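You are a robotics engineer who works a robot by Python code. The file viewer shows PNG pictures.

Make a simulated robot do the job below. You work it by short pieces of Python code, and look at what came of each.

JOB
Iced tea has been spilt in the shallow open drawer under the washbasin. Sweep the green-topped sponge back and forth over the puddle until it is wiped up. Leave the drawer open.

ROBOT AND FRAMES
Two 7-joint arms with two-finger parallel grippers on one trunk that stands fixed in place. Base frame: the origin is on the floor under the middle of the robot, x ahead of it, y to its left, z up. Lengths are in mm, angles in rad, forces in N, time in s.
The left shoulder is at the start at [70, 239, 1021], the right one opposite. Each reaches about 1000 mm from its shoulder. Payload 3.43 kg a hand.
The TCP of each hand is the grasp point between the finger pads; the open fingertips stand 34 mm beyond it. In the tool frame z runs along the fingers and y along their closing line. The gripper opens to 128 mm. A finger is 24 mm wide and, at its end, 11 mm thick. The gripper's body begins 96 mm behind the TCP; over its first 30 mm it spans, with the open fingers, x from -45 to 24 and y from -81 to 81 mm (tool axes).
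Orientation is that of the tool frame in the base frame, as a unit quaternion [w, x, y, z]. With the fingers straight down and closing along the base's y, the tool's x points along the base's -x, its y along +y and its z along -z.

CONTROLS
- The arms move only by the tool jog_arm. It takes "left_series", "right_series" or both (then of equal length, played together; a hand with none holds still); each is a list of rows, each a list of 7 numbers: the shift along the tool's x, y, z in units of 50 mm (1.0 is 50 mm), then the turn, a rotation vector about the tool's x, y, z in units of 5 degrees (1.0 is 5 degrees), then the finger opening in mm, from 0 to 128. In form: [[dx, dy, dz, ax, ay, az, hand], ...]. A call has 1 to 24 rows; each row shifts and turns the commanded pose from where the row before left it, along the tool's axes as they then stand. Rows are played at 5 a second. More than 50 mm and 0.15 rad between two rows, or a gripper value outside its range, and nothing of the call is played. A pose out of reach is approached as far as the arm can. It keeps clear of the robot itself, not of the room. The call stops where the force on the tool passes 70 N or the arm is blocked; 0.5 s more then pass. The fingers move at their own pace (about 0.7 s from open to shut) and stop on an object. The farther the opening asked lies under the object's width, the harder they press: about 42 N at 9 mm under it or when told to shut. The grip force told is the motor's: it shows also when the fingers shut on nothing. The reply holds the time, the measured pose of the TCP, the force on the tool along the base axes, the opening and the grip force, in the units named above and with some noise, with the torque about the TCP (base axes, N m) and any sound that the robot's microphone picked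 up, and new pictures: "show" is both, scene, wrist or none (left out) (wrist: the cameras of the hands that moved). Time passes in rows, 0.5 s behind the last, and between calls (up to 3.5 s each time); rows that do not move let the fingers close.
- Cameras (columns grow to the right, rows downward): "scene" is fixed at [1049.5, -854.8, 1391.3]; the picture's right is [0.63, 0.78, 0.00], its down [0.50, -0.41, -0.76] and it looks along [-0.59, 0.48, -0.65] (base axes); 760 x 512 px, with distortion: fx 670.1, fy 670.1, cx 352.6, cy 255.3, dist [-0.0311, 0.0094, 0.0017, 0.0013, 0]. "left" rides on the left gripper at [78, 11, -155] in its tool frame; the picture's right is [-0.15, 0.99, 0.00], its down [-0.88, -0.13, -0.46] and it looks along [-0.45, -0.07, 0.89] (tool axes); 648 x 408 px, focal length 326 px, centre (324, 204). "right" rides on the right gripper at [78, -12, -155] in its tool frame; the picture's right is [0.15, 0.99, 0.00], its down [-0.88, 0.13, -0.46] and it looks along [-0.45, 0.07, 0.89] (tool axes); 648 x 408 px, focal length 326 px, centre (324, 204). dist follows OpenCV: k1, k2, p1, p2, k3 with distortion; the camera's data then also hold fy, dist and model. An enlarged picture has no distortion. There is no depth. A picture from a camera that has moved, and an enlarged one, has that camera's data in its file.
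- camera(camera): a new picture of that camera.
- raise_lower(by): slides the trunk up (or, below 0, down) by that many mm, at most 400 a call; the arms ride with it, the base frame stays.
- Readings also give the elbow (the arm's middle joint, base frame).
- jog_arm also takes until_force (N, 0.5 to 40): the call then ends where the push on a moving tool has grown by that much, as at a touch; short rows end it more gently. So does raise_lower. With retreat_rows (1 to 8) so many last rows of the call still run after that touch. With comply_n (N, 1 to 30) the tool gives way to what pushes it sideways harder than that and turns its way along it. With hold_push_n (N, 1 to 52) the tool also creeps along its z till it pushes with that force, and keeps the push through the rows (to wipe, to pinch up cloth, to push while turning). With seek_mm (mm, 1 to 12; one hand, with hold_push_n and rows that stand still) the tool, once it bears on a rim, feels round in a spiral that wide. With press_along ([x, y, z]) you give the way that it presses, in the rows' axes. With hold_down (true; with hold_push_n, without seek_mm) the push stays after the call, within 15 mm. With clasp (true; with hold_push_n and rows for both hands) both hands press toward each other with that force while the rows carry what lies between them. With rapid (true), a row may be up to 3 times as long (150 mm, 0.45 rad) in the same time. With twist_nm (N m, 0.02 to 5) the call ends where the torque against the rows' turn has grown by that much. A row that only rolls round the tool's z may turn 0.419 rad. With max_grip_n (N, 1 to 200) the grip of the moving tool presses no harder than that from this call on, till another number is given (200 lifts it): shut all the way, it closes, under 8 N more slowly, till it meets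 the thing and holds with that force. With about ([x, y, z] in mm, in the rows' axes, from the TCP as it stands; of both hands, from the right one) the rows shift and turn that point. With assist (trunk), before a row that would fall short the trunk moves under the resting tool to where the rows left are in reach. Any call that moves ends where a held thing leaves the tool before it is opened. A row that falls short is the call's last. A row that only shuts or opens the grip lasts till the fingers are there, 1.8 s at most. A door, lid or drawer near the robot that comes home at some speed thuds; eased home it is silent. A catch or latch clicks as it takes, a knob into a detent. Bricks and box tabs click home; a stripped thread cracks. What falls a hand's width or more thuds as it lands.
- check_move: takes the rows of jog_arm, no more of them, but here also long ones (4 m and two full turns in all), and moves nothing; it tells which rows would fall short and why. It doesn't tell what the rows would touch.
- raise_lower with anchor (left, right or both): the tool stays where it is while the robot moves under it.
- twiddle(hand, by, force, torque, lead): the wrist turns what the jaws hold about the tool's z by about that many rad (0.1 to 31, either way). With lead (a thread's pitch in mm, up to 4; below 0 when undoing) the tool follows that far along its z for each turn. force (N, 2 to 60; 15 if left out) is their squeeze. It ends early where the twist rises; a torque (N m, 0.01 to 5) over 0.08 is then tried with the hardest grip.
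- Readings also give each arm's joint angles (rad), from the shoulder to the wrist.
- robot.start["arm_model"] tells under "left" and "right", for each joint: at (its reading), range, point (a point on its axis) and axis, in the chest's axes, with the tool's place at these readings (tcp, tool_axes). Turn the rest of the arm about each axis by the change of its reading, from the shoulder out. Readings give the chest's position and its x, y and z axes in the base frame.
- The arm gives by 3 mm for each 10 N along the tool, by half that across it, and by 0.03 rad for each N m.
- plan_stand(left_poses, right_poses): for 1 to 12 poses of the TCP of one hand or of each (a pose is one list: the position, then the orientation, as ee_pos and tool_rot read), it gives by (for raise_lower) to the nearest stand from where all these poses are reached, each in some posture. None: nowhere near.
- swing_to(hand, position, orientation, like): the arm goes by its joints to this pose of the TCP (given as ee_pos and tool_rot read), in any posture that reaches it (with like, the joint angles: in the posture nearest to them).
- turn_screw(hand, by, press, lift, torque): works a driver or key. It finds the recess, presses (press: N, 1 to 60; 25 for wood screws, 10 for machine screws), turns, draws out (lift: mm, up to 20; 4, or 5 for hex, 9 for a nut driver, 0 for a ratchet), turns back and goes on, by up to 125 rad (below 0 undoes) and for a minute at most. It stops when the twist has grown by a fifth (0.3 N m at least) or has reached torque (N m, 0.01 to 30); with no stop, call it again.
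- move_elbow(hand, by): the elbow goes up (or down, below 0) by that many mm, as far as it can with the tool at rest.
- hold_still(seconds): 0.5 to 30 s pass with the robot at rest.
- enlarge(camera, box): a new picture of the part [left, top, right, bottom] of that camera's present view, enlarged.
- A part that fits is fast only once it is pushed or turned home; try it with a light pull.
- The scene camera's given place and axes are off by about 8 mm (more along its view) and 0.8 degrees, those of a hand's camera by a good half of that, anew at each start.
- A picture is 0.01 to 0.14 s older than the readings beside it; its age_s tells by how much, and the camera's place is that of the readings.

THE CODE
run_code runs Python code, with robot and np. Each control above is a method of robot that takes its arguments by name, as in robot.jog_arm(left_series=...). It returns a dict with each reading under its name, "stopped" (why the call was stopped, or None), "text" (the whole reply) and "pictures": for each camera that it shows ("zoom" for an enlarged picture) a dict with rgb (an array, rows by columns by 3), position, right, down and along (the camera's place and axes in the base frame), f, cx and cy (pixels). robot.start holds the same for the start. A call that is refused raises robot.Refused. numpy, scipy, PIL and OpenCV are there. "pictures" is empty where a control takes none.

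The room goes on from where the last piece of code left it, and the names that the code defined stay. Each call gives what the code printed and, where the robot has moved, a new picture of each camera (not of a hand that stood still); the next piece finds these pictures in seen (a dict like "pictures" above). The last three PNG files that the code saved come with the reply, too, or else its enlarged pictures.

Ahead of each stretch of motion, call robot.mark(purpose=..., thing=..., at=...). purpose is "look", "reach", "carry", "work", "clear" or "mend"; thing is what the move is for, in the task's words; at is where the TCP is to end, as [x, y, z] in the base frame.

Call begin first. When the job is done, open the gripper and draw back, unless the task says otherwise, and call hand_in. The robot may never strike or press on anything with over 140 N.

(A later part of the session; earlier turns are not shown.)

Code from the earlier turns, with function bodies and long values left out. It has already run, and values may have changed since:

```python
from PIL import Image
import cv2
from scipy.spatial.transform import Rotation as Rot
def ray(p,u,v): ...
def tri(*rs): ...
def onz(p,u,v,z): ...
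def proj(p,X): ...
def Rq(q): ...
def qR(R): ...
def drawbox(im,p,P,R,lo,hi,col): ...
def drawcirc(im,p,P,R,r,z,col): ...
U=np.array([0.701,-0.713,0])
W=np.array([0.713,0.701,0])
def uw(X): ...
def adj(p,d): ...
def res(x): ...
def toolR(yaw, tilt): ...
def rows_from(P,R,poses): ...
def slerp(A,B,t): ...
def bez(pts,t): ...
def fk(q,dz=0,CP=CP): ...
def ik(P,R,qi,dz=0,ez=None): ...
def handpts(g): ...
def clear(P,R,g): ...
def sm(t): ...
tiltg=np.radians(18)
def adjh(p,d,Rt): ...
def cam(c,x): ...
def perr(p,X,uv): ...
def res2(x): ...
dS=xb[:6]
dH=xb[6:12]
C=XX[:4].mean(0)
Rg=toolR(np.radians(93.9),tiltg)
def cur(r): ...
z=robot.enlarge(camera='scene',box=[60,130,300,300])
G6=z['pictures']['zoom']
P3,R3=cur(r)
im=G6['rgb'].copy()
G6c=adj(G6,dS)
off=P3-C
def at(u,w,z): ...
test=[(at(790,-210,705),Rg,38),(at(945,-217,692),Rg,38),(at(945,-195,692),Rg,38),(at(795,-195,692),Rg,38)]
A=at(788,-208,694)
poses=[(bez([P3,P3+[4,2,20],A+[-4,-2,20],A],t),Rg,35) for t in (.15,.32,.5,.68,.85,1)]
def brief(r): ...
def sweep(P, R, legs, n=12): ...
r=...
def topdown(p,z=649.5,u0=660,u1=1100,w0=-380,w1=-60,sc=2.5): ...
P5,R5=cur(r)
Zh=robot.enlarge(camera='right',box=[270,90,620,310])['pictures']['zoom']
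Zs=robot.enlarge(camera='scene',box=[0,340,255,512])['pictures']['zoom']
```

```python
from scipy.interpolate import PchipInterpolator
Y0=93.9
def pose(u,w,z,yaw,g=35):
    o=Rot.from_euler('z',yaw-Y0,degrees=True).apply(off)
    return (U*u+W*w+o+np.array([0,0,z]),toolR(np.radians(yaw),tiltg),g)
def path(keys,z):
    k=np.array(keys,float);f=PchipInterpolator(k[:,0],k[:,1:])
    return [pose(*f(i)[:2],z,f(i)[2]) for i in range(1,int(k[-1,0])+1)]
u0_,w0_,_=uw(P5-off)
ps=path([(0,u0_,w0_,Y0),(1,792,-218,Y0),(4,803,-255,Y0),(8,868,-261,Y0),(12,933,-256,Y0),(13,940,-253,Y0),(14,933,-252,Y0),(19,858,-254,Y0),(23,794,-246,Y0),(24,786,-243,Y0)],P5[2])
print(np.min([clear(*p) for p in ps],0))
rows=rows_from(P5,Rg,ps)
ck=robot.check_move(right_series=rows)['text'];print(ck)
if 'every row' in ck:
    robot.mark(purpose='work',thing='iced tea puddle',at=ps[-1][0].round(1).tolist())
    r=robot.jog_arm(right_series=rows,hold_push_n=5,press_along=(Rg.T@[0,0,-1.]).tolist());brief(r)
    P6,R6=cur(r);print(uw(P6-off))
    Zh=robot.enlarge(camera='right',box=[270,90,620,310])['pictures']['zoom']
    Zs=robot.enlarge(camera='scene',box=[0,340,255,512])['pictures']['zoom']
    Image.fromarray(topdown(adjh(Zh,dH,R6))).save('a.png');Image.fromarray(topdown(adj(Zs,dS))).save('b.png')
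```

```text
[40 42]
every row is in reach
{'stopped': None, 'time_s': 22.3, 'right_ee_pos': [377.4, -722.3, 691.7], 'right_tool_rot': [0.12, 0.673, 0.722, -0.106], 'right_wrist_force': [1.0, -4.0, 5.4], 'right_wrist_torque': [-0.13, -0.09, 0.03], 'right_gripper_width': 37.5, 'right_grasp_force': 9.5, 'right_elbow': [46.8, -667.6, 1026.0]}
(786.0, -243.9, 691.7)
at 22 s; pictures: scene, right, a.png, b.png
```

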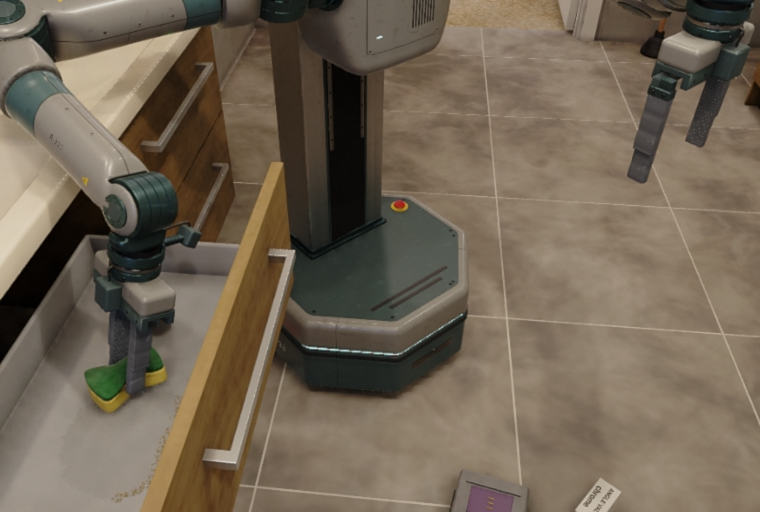

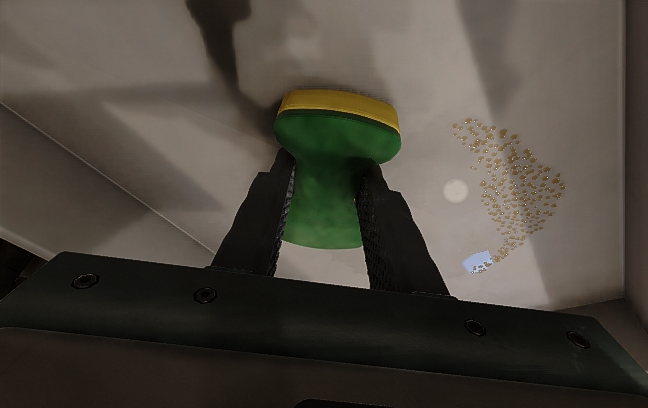

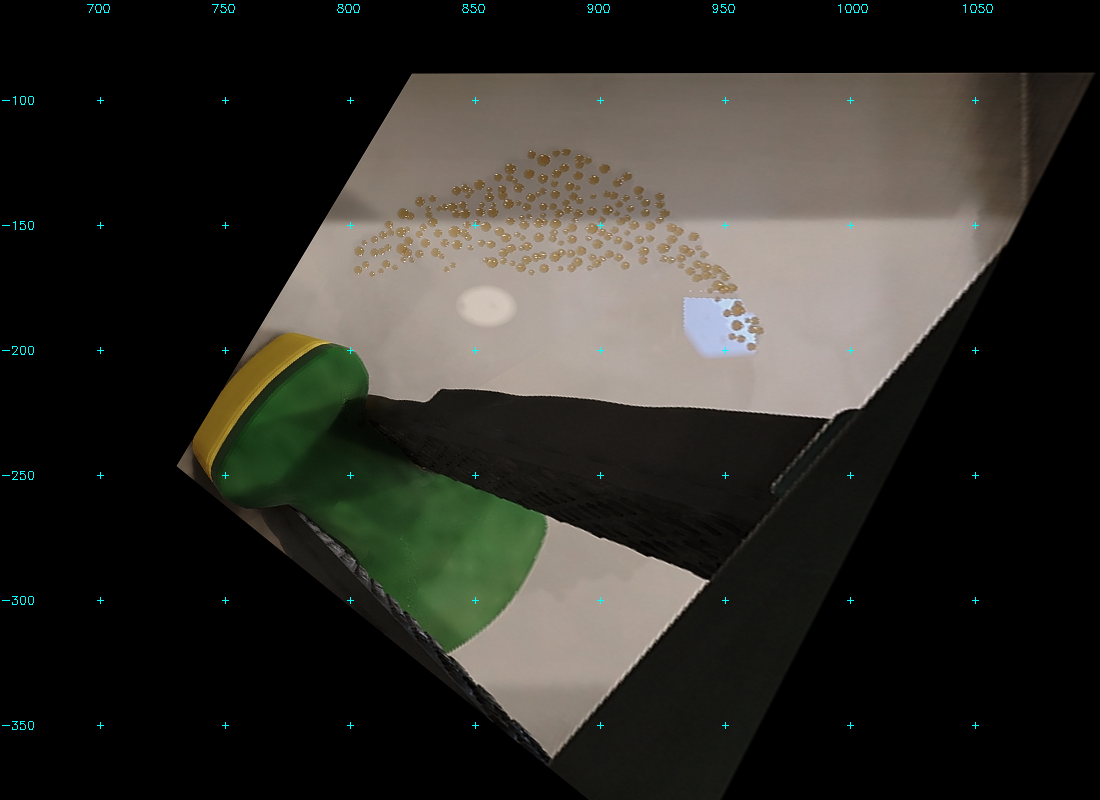

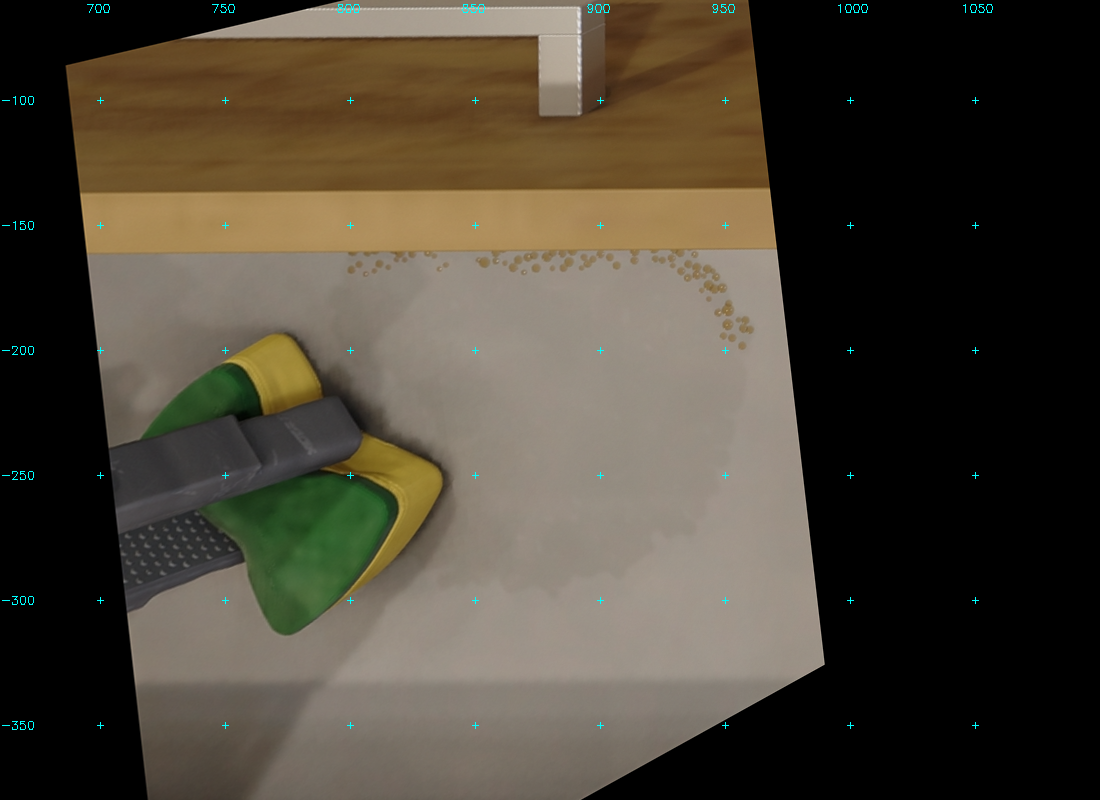

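```python
WF=-79;Y1=175
u0_,w0_,_=uw(P6-off)
n=12;ps1=[]
for k in range(1,n+1):
    t=k/n;e=0.7*t+0.3*sm(t)
    zz=P6[2]+(694.5-P6[2])*t+15*np.sin(np.pi*t)**0.6 if k<n else 694.5
    ps1.append(pose(u0_+(765-u0_)*t,w0_+(-163-w0_)*sm((t-0.05)/0.92),zz,Y0+(Y1-Y0)*e))
keys=[(0,765,-163,Y1),(1,773,-162,Y1),(6,872,-156,Y1),(11,967,-171,Y1),(12,975,-173,Y1),(13,967,-173,Y1),(18,870,-161,Y1),(23,773,-166,Y1),(24,765,-167,Y1)]
ps2=path(keys,692)
q=np.array(r['right_joint angles'])
for p in ps1+ps2[::3]:
    q,e=ik(p[0],p[1],q,dz=-3);pts=fk(q,-3)[2];print(uw(p[0]),clear(*p),q.round(2),round(e,1),uw(pts[3]),uw(pts[5]))
rows1=rows_from(P6,Rg,ps1);print(np.linalg.norm(np.array(rows1)[:,3:6],axis=1).max()*np.radians(5))
print(robot.check_move(right_series=rows_from(P6,Rg,ps1+ps2[2::3]))['text'])
```

```text
(777.0, -237.5, 698.6) (50, 64) [ 1.23  1.71 -1.55  1.87  1.2  -1.27  1.67] 0.0 (506.1, -437.2, 1028.2) (717.6, -195.3, 922.9)
(774.7, -235.0, 702.1) (46, 64) [ 1.23  1.73 -1.54  1.89  1.19 -1.24  1.57] 0.0 (500.4, -442.2, 1031.0) (711.1, -199.3, 926.4)
(772.4, -229.7, 704.6) (46, 62) [ 1.23  1.75 -1.54  1.91  1.19 -1.21  1.47] 0.0 (495.8, -446.0, 1033.1) (705.0, -201.7, 928.9)
(770.2, -222.3, 706.4) (48, 60) [ 1.23  1.76 -1.54  1.93  1.2  -1.17  1.35] 0.0 (492.4, -448.8, 1034.8) (699.8, -203.0, 930.7)
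(768.1, -213.5, 707.6) (52, 58) [ 1.23  1.77 -1.54  1.94  1.21 -1.14  1.23] 0.0 (489.9, -450.7, 1036.1) (695.8, -203.6, 931.9)
(766.1, -203.9, 708.1) (58, 57) [ 1.23  1.77 -1.54  1.95  1.23 -1.1   1.1 ] 0.0 (488.5, -451.9, 1036.8) (693.2, -203.8, 932.4)
(764.3, -194.2, 708.0) (60, 49) [ 1.22  1.77 -1.54  1.95  1.25 -1.06  0.96] 0.0 (487.9, -452.3, 1037.2) (692.0, -204.0, 932.4)
(762.7, -185.2, 707.3) (62, 42) [ 1.22  1.77 -1.54  1.95  1.28 -1.03  0.82] 0.0 (488.0, -452.2, 1037.2) (692.3, -204.4, 931.7)
(761.2, -177.4, 706.0) (65, 38) [ 1.22  1.77 -1.54  1.94  1.31 -1.    0.67] 0.0 (488.6, -451.8, 1037.0) (693.8, -205.3, 930.3)
(759.9, -171.6, 703.9) (61, 37) [ 1.22  1.77 -1.54  1.93  1.35 -0.97  0.53] 0.0 (489.1, -451.4, 1036.8) (696.2, -207.2, 928.3)
(758.6, -168.4, 700.9) (54, 38) [ 1.22  1.77 -1.55  1.92  1.39 -0.95  0.4 ] 0.0 (489.3, -451.2, 1036.6) (699.0, -210.5, 925.3)
(757.3, -168.3, 694.5) (48, 42) [ 1.21  1.77 -1.56  1.9   1.43 -0.91  0.28] 0.0 (489.5, -451.1, 1036.3) (701.8, -215.7, 918.8)
(765.3, -167.3, 692.0) (49, 41) [ 1.21  1.75 -1.57  1.88  1.44 -0.91  0.26] 0.0 (494.4, -447.2, 1033.9) (709.8, -214.7, 916.3)
(820.5, -162.9, 692.0) (53, 37) [ 1.23  1.66 -1.54  1.68  1.52 -0.95  0.13] 0.0 (522.6, -421.8, 1020.3) (765.0, -210.3, 916.3)
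(884.9, -162.5, 692.0) (54, 36) [ 1.25  1.54 -1.52  1.42  1.62 -0.99 -0.04] 0.0 (554.6, -385.7, 1005.0) (829.4, -209.9, 916.3)
(945.9, -173.3, 692.0) (44, 47) [ 1.26  1.41 -1.5   1.11  1.71 -1.04 -0.26] 0.0 (583.9, -342.9, 990.1) (890.3, -220.6, 916.3)
(959.2, -178.3, 692.0) (39, 52) [ 1.26  1.38 -1.49  1.02  1.74 -1.05 -0.32] 0.0 (590.4, -331.5, 986.6) (903.7, -225.7, 916.3)
(905.4, -170.5, 692.0) (46, 44) [ 1.25  1.51 -1.51  1.32  1.66 -1.   -0.12] 0.0 (562.7, -375.0, 1000.8) (849.9, -217.9, 916.3)
(841.4, -166.7, 692.0) (50, 40) [ 1.23  1.63 -1.53  1.6   1.56 -0.95  0.07] 0.0 (531.4, -412.8, 1016.3) (785.9, -214.0, 916.3)
(778.9, -170.1, 692.0) (47, 44) [ 1.21  1.74 -1.56  1.83  1.47 -0.92  0.22] 0.0 (499.5, -442.9, 1031.9) (723.4, -217.5, 916.3)
0.1351569640368187
every row is in reach
at 22 s; pictures: scene
```

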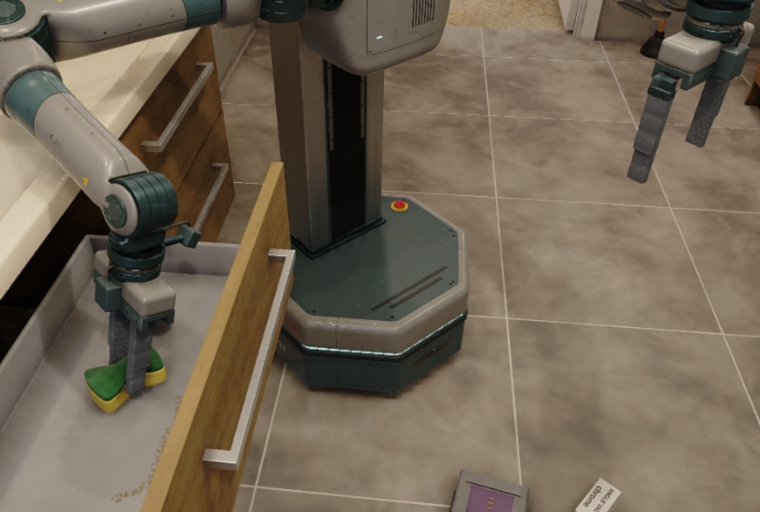

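```python
ps1[-1][0][2]=696
robot.mark(purpose='carry',thing='green-topped sponge',at=ps1[-1][0].round(1).tolist())
r=robot.jog_arm(right_series=rows_from(P6,Rg,ps1));brief(r)
P7,R7=cur(r);print(uw(P7),Rot.from_matrix(ps1[-1][1].T@R7).as_rotvec())
Zs=robot.enlarge(camera='scene',box=[0,310,300,512])['pictures']['zoom']
Image.fromarray(topdown(adj(Zs,dS))).save('b.png')
```

```text
{'stopped': None, 'time_s': 25.1, 'right_ee_pos': [410.2, -657.7, 694.8], 'right_tool_rot': [0.161, 0.044, 0.986, -0.007], 'right_wrist_force': [1.0, -0.5, 1.6], 'right_wrist_torque': [-0.04, -0.03, -0.01], 'right_gripper_width': 37.6, 'right_grasp_force': 9.4, 'right_elbow': [13.7, -664.0, 1040.8]}
(756.5, -168.6, 694.8) [ 0.00023898 -0.00954002  0.00188454]
at 25 s; pictures: scene, right, b.png
```

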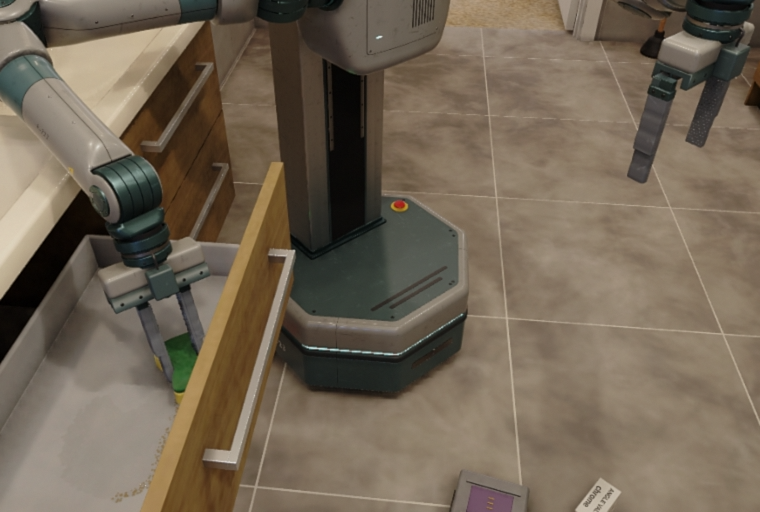

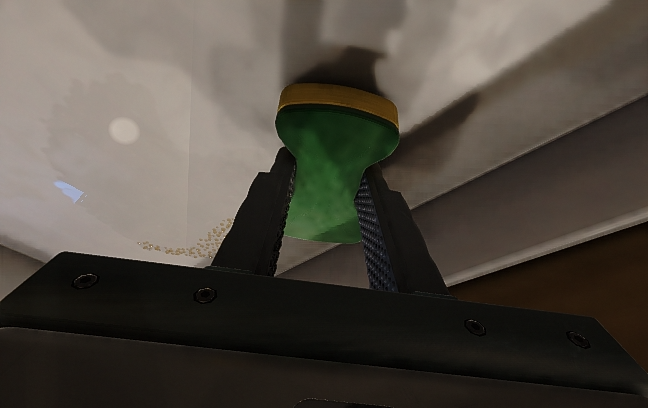

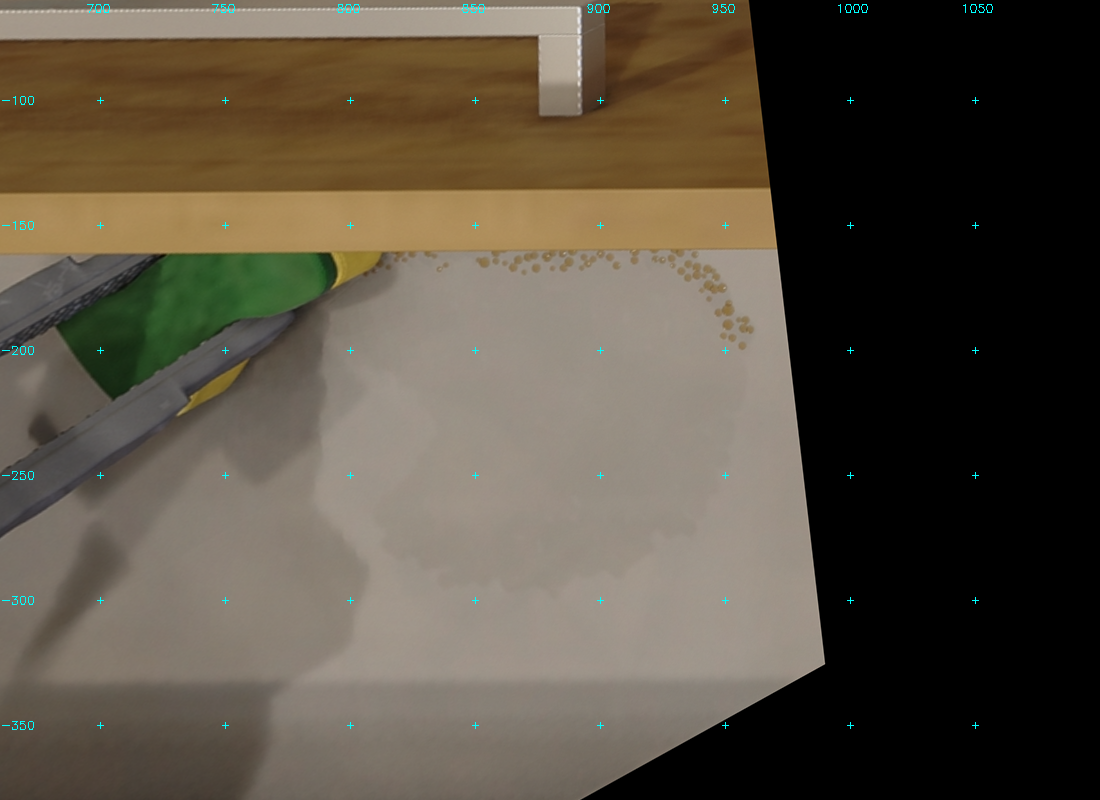

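```python
keys=[(0,765,-163,Y1),(1,771,-162,Y1),(6,868,-155,Y1),(11,967,-172,Y1),(12,976,-174,Y1),(13,967,-174,Y1),(18,870,-158,Y1),(23,773,-165,Y1),(24,765,-166,Y1)]
ps2=path(keys,P7[2]);ps2=[(p,R7,g) for p,_,g in ps2]
print(np.min([clear(*p) for p in ps2],0))
rows=rows_from(P7,R7,ps2)
robot.mark(purpose='work',thing='iced tea puddle',at=ps2[-1][0].round(1).tolist())
r=robot.jog_arm(right_series=rows,hold_push_n=5,press_along=(R7.T@[0,0,-1.]).tolist());brief(r)
P8,R8=cur(r);print(uw(P8))
Zh=robot.enlarge(camera='right',box=[0,40,400,292])['pictures']['zoom']
Zs=robot.enlarge(camera='scene',box=[20,370,231,512])['pictures']['zoom']
Image.fromarray(topdown(adjh(Zh,dH,R8))).save('a.png');Image.fromarray(topdown(adj(Zs,dS))).save('b.png');Image.fromarray(Zh['rgb']).save('c.png')
```

```text
[37 35]
{'stopped': None, 'time_s': 30.6, 'right_ee_pos': [410.1, -660.8, 691.6], 'right_tool_rot': [0.162, 0.045, 0.986, -0.007], 'right_wrist_force': [2.4, -1.9, 5.4], 'right_wrist_torque': [-0.06, -0.11, -0.01], 'right_gripper_width': 37.5, 'right_grasp_force': 9.6, 'right_elbow': [20.2, -666.1, 1047.7]}
(758.6, -170.8, 691.6)
at 31 s; pictures: scene, right, a.png, b.png, c.png
```

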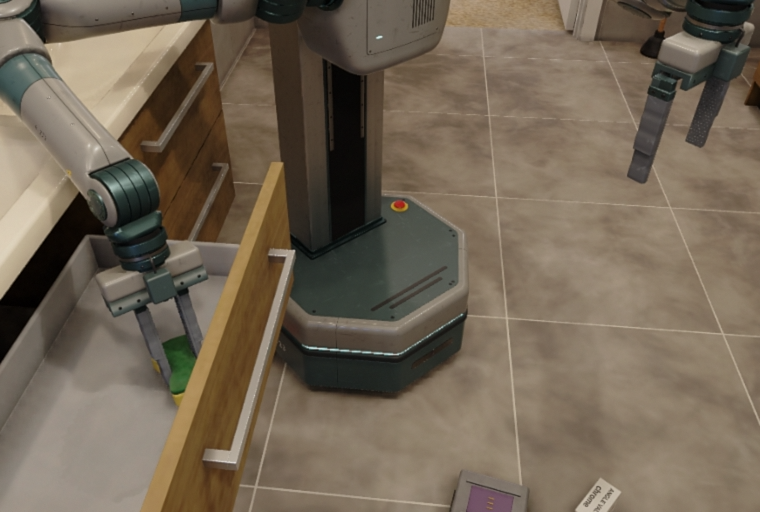

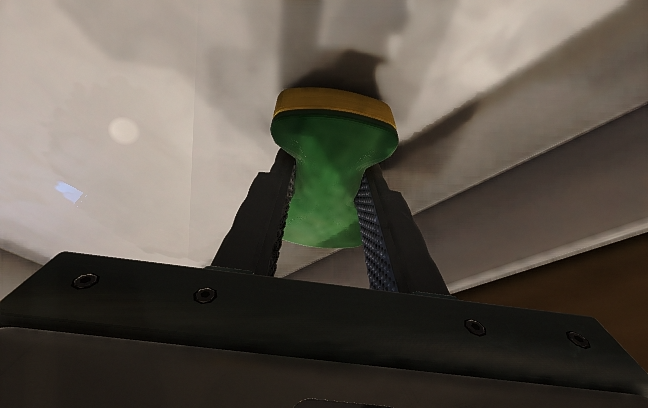

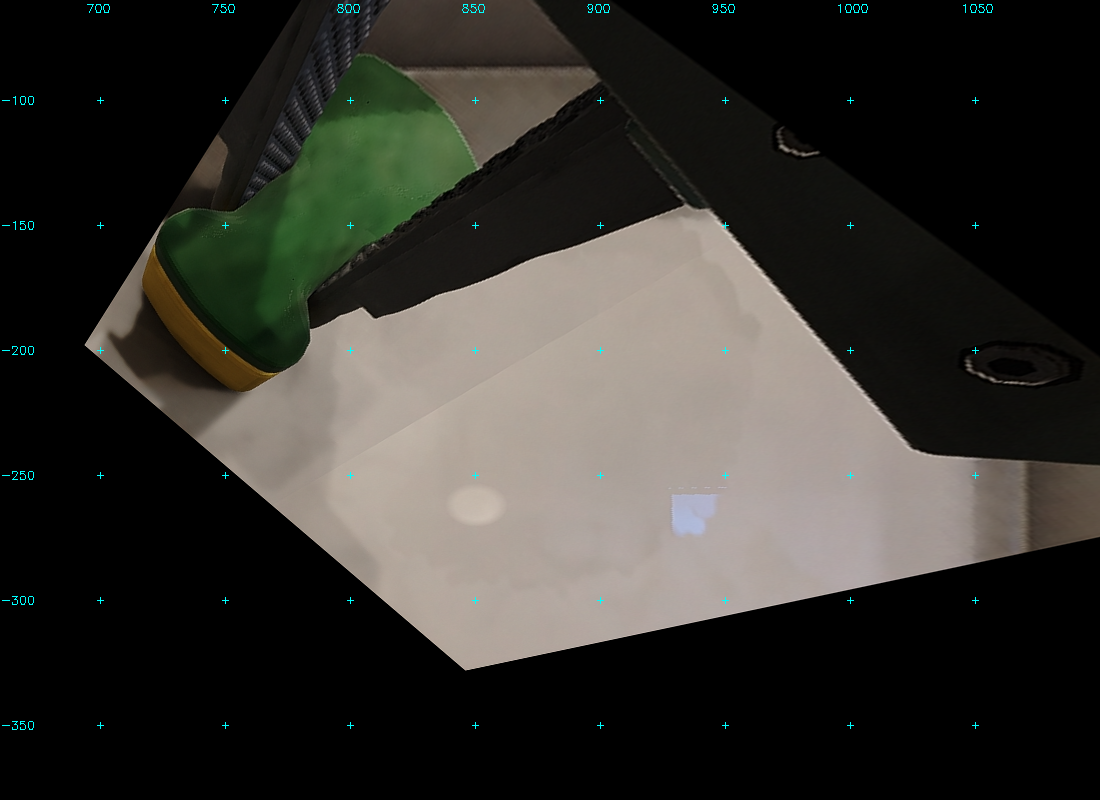

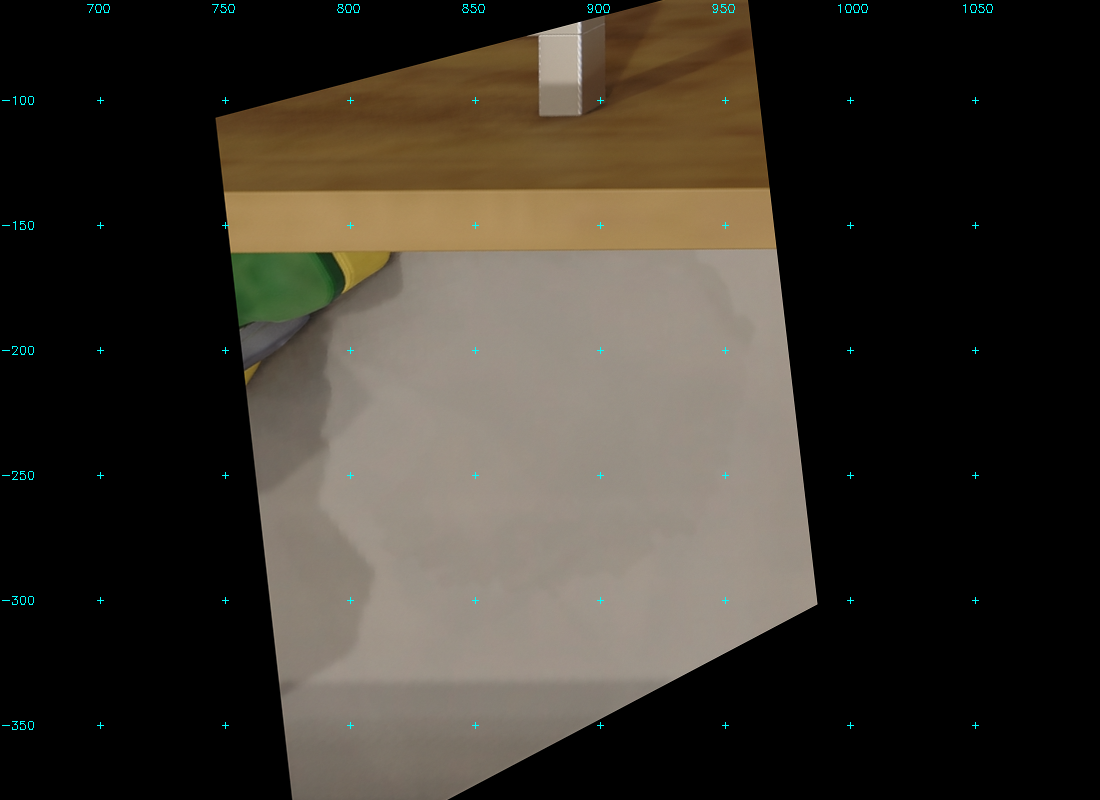

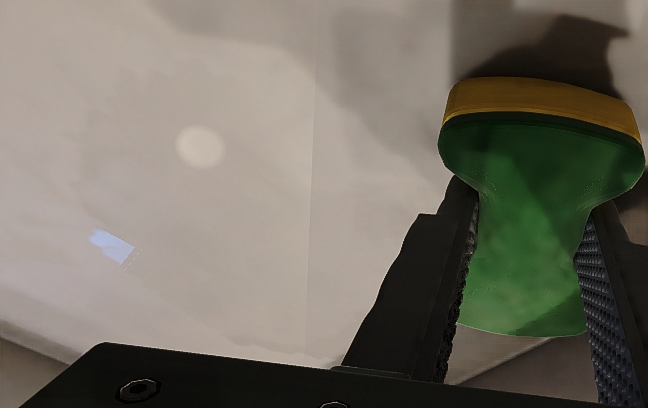

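```python
import os,glob
fs=sorted(glob.glob('*scene*.png'));print(fs)
ims=[np.array(Image.open(f).convert('RGB')).astype(float) for f in fs]
ref=ims[0]
out=[]
for f,im in list(zip(fs,ims))[-5:]:
    d=cv2.GaussianBlur(im.mean(2),(0,0),1)/cv2.GaussianBlur(ref.mean(2),(0,0),1)
    base=np.median(d[490:508,40:70])
    print(f,'back strip',round(np.median(d[435:460,70:80])/base,3),'middle',round(np.median(d[462:485,95:125])/base,3))
    out.append(np.clip((d[370:512,30:190]/base-0.85)/0.2*255,0,255))
Image.fromarray(np.hstack(out).astype(np.uint8)).resize((1600,284)).save('a.png')
```

```text
[]
Traceback (most recent call last):
  File "code23", line 5, in <module>
    ref=ims[0]
        ~~~^^^
IndexError: list index out of range
at 31 s; pictures: none, as the robot has not moved
```

```python
Zs31=Zs
u0_,w0_,_=uw(P8-Rot.from_euler('z',Y1-Y0,degrees=True).apply(off))
n=13;ps3=[]
for k in range(1,n+1):
    t=k/n;e=0.7*t+0.3*sm(t)
    zz=P8[2]+(696-P8[2])*t+(16*np.sin(np.pi*t)**0.6 if k<n else 0)
    ps3.append(pose(u0_+(737-u0_)*sm(t),w0_+(-273-w0_)*sm((t-0.08)/0.9),zz,Y1+(Y0-Y1)*e))
print([clear(*p) for p in ps3])
rows=rows_from(P8,R7,ps3)
ck=robot.check_move(right_series=rows)['text'];print(ck)
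if 'every row' in ck and np.min([clear(*p) for p in ps3])>=18:
    robot.mark(purpose='carry',thing='green-topped sponge',at=ps3[-1][0].round(1).tolist())
    r=robot.jog_arm(right_series=rows);brief(r)
    P9,R9=cur(r)
    Zh=robot.enlarge(camera='right',box=[370,135,648,310])['pictures']['zoom']
    Zs=robot.enlarge(camera='scene',box=[20,370,231,512])['pictures']['zoom']
    Image.fromarray(topdown(adjh(Zh,dH,R9))).save('a.png');Image.fromarray(topdown(adj(Zs,dS))).save('b.png');Image.fromarray(Zh['rgb']).save('c.png')
```

```text
[(52, 40), (60, 37), (65, 38), (61, 43), (56, 50), (52, 60), (44, 68), (36, 73), (28, 79), (24, 85), (21, 89), (22, 92), (27, 88)]
every row is in reach
{'stopped': None, 'time_s': 33.7, 'right_ee_pos': [321.3, -708.2, 694.9], 'right_tool_rot': [0.11, 0.673, 0.723, -0.108], 'right_wrist_force': [-0.2, -0.4, 1.4], 'right_wrist_torque': [-0.01, -0.03, -0.01], 'right_gripper_width': 37.5, 'right_grasp_force': 9.9, 'right_elbow': [5.2, -666.8, 1056.7]}
at 34 s; pictures: scene, right, a.png, b.png, c.png
```

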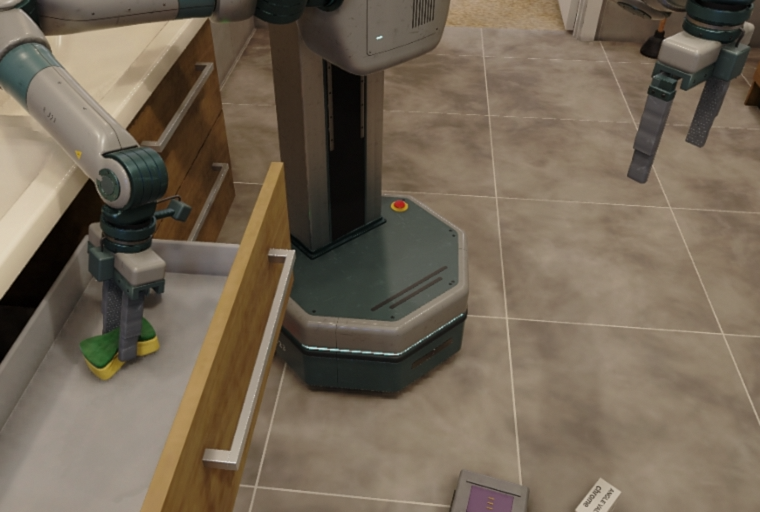

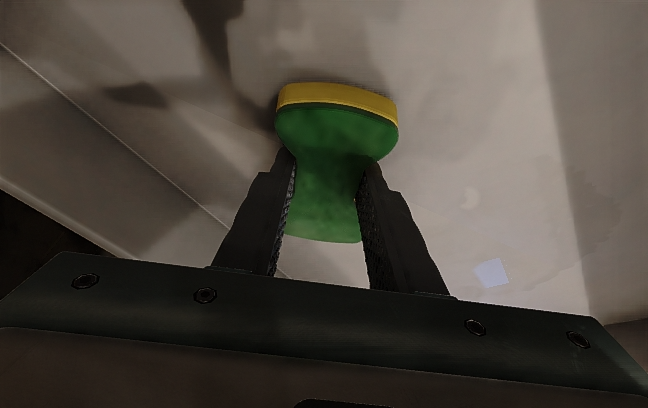

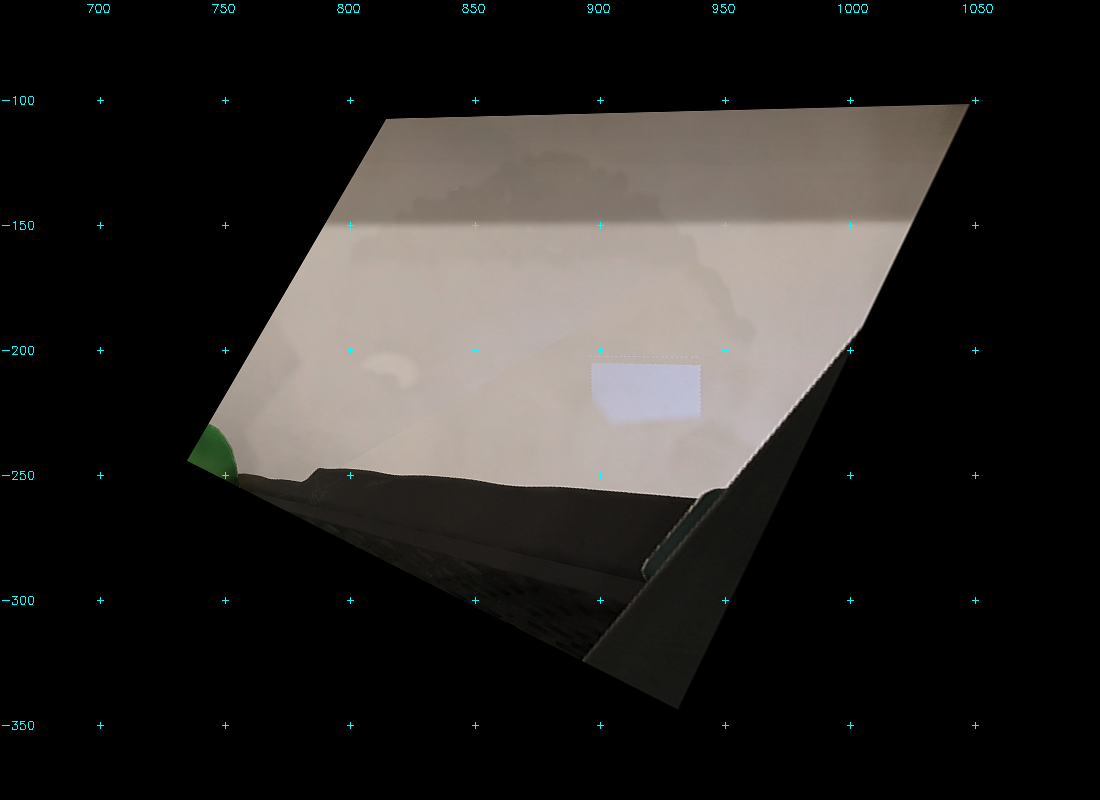

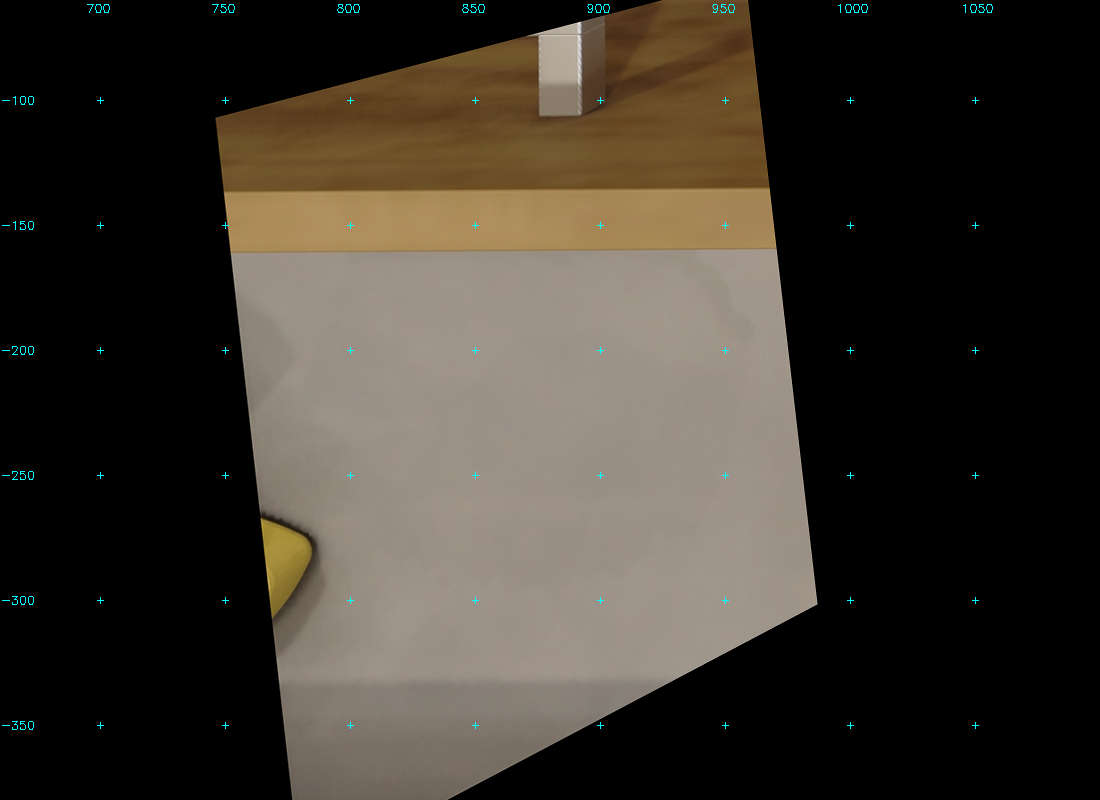

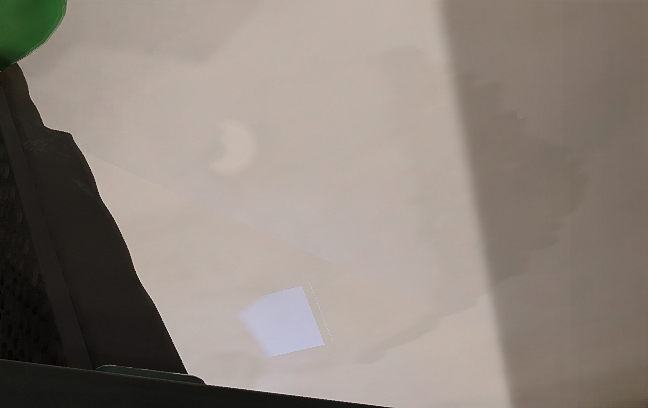

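```python
end=np.array([350,-610,945.])
ps4=[(P9,R9,88)]
n=12
for k in range(1,n+1):
    t=k/n;e=0.5*t+0.5*sm(t)
    ps4.append((bez([P9,P9+[-2,28,85],[322,-640,860],end],e),toolR(np.radians(Y0),tiltg*(1-sm((t-0.4)/0.6))),88+40*sm((t-0.6)/0.4)))
print([clear(*p) for p in ps4])
rows=rows_from(P9,R9,ps4)
ck=robot.check_move(right_series=rows)['text'];print(ck)
if 'every row' in ck and np.min([clear(*p) for p in ps4])>=18:
    robot.mark(purpose='clear',thing='green-topped sponge',at=end.tolist())
    r=robot.jog_arm(right_series=rows);print(r['text'])
    Zs=robot.enlarge(camera='scene',box=[0,280,300,512])['pictures']['zoom']
    Zh=robot.enlarge(camera='right',box=[220,60,520,249])['pictures']['zoom']
```

```text
[(27, 89), (28, 87), (27, 84), (28, 83), (35, 82), (43, 81), (51, 89), (55, 89), (60, 80), (67, 67), (73, 60), (79, 63), (86, 70)]
every row is in reach
time_s: 37.3
left_ee_pos: [706.8, -56.0, 938.3]
left_tool_rot: [0.0, 0.0, 1.0, 0.002]
left_wrist_force: [-0.5, -0.7, 0.0]
left_wrist_torque: [-0.04, 0.05, -0.03]
left_gripper_width: 127.8
left_grasp_force: 0.1
left_joint angles: [1.581, -0.086, -1.005, 0.923, 1.215, -2.018, 0.93]
left_elbow: [496.1, 177.2, 1043.3]
right_ee_pos: [348.3, -608.9, 944.4]
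right_tool_rot: [0.001, 0.682, 0.731, 0.001]
right_wrist_force: [0.4, 0.7, 0.3]
right_wrist_torque: [-0.01, 0.0, -0.01]
right_gripper_width: 127.8
right_grasp_force: 0.1
right_joint angles: [1.319, 1.714, -0.88, 1.962, 1.78, -1.958, 1.803]
right_elbow: [38.4, -665.1, 1047.1]
right joints allow a turn about the tool's z of: [1.222, -4.712]
trunk travel left (down, up): [-500.0, 440.0]
chest position: [2.7, -2.6, 1018.8]
chest axes: [[1.0, -0.0001, -0.0034], [0.0001, 1.0, 0.0025], [0.0034, -0.0025, 1.0]]
at 37 s; pictures: scene, right, 060_zoom.png, 061_zoom.png
```

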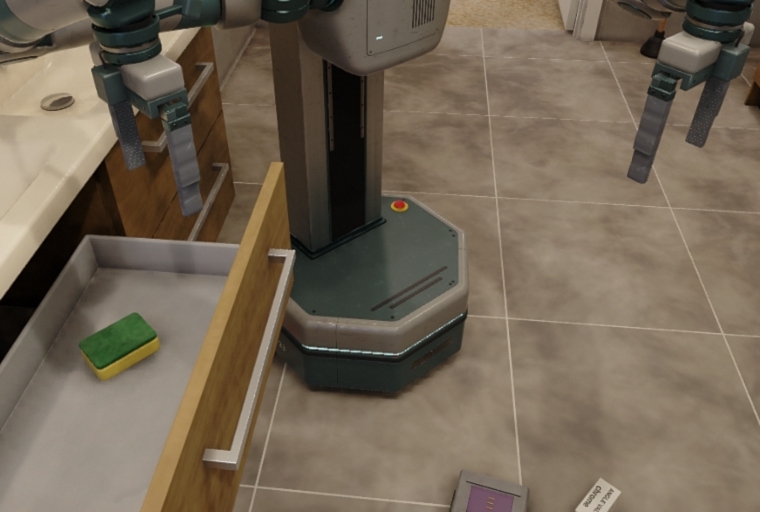

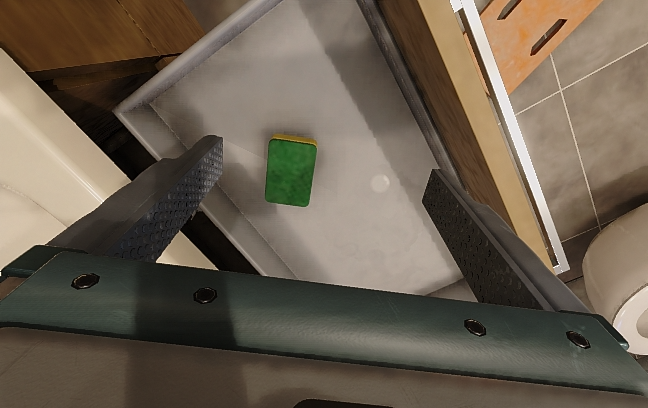

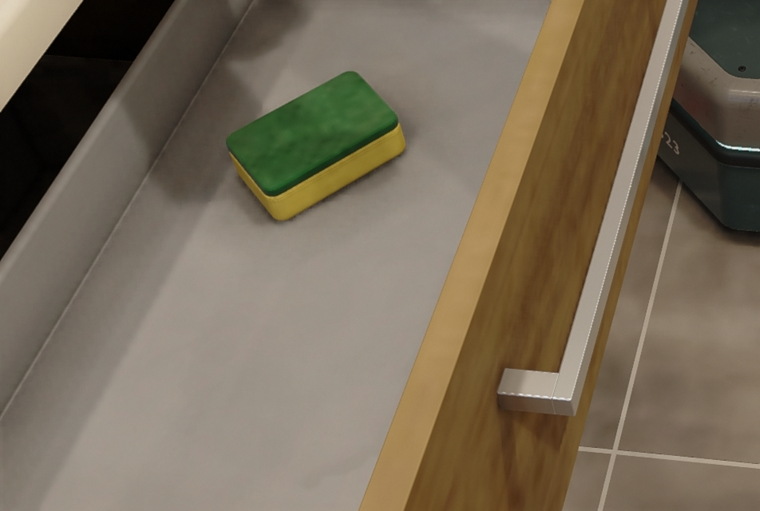

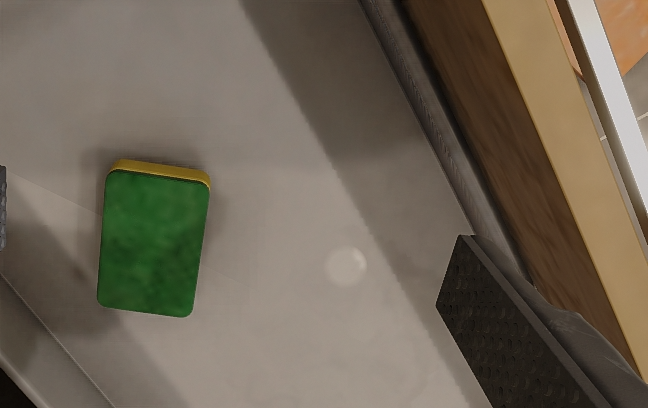

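Request:
hand_in()

```text
Handed in.
```

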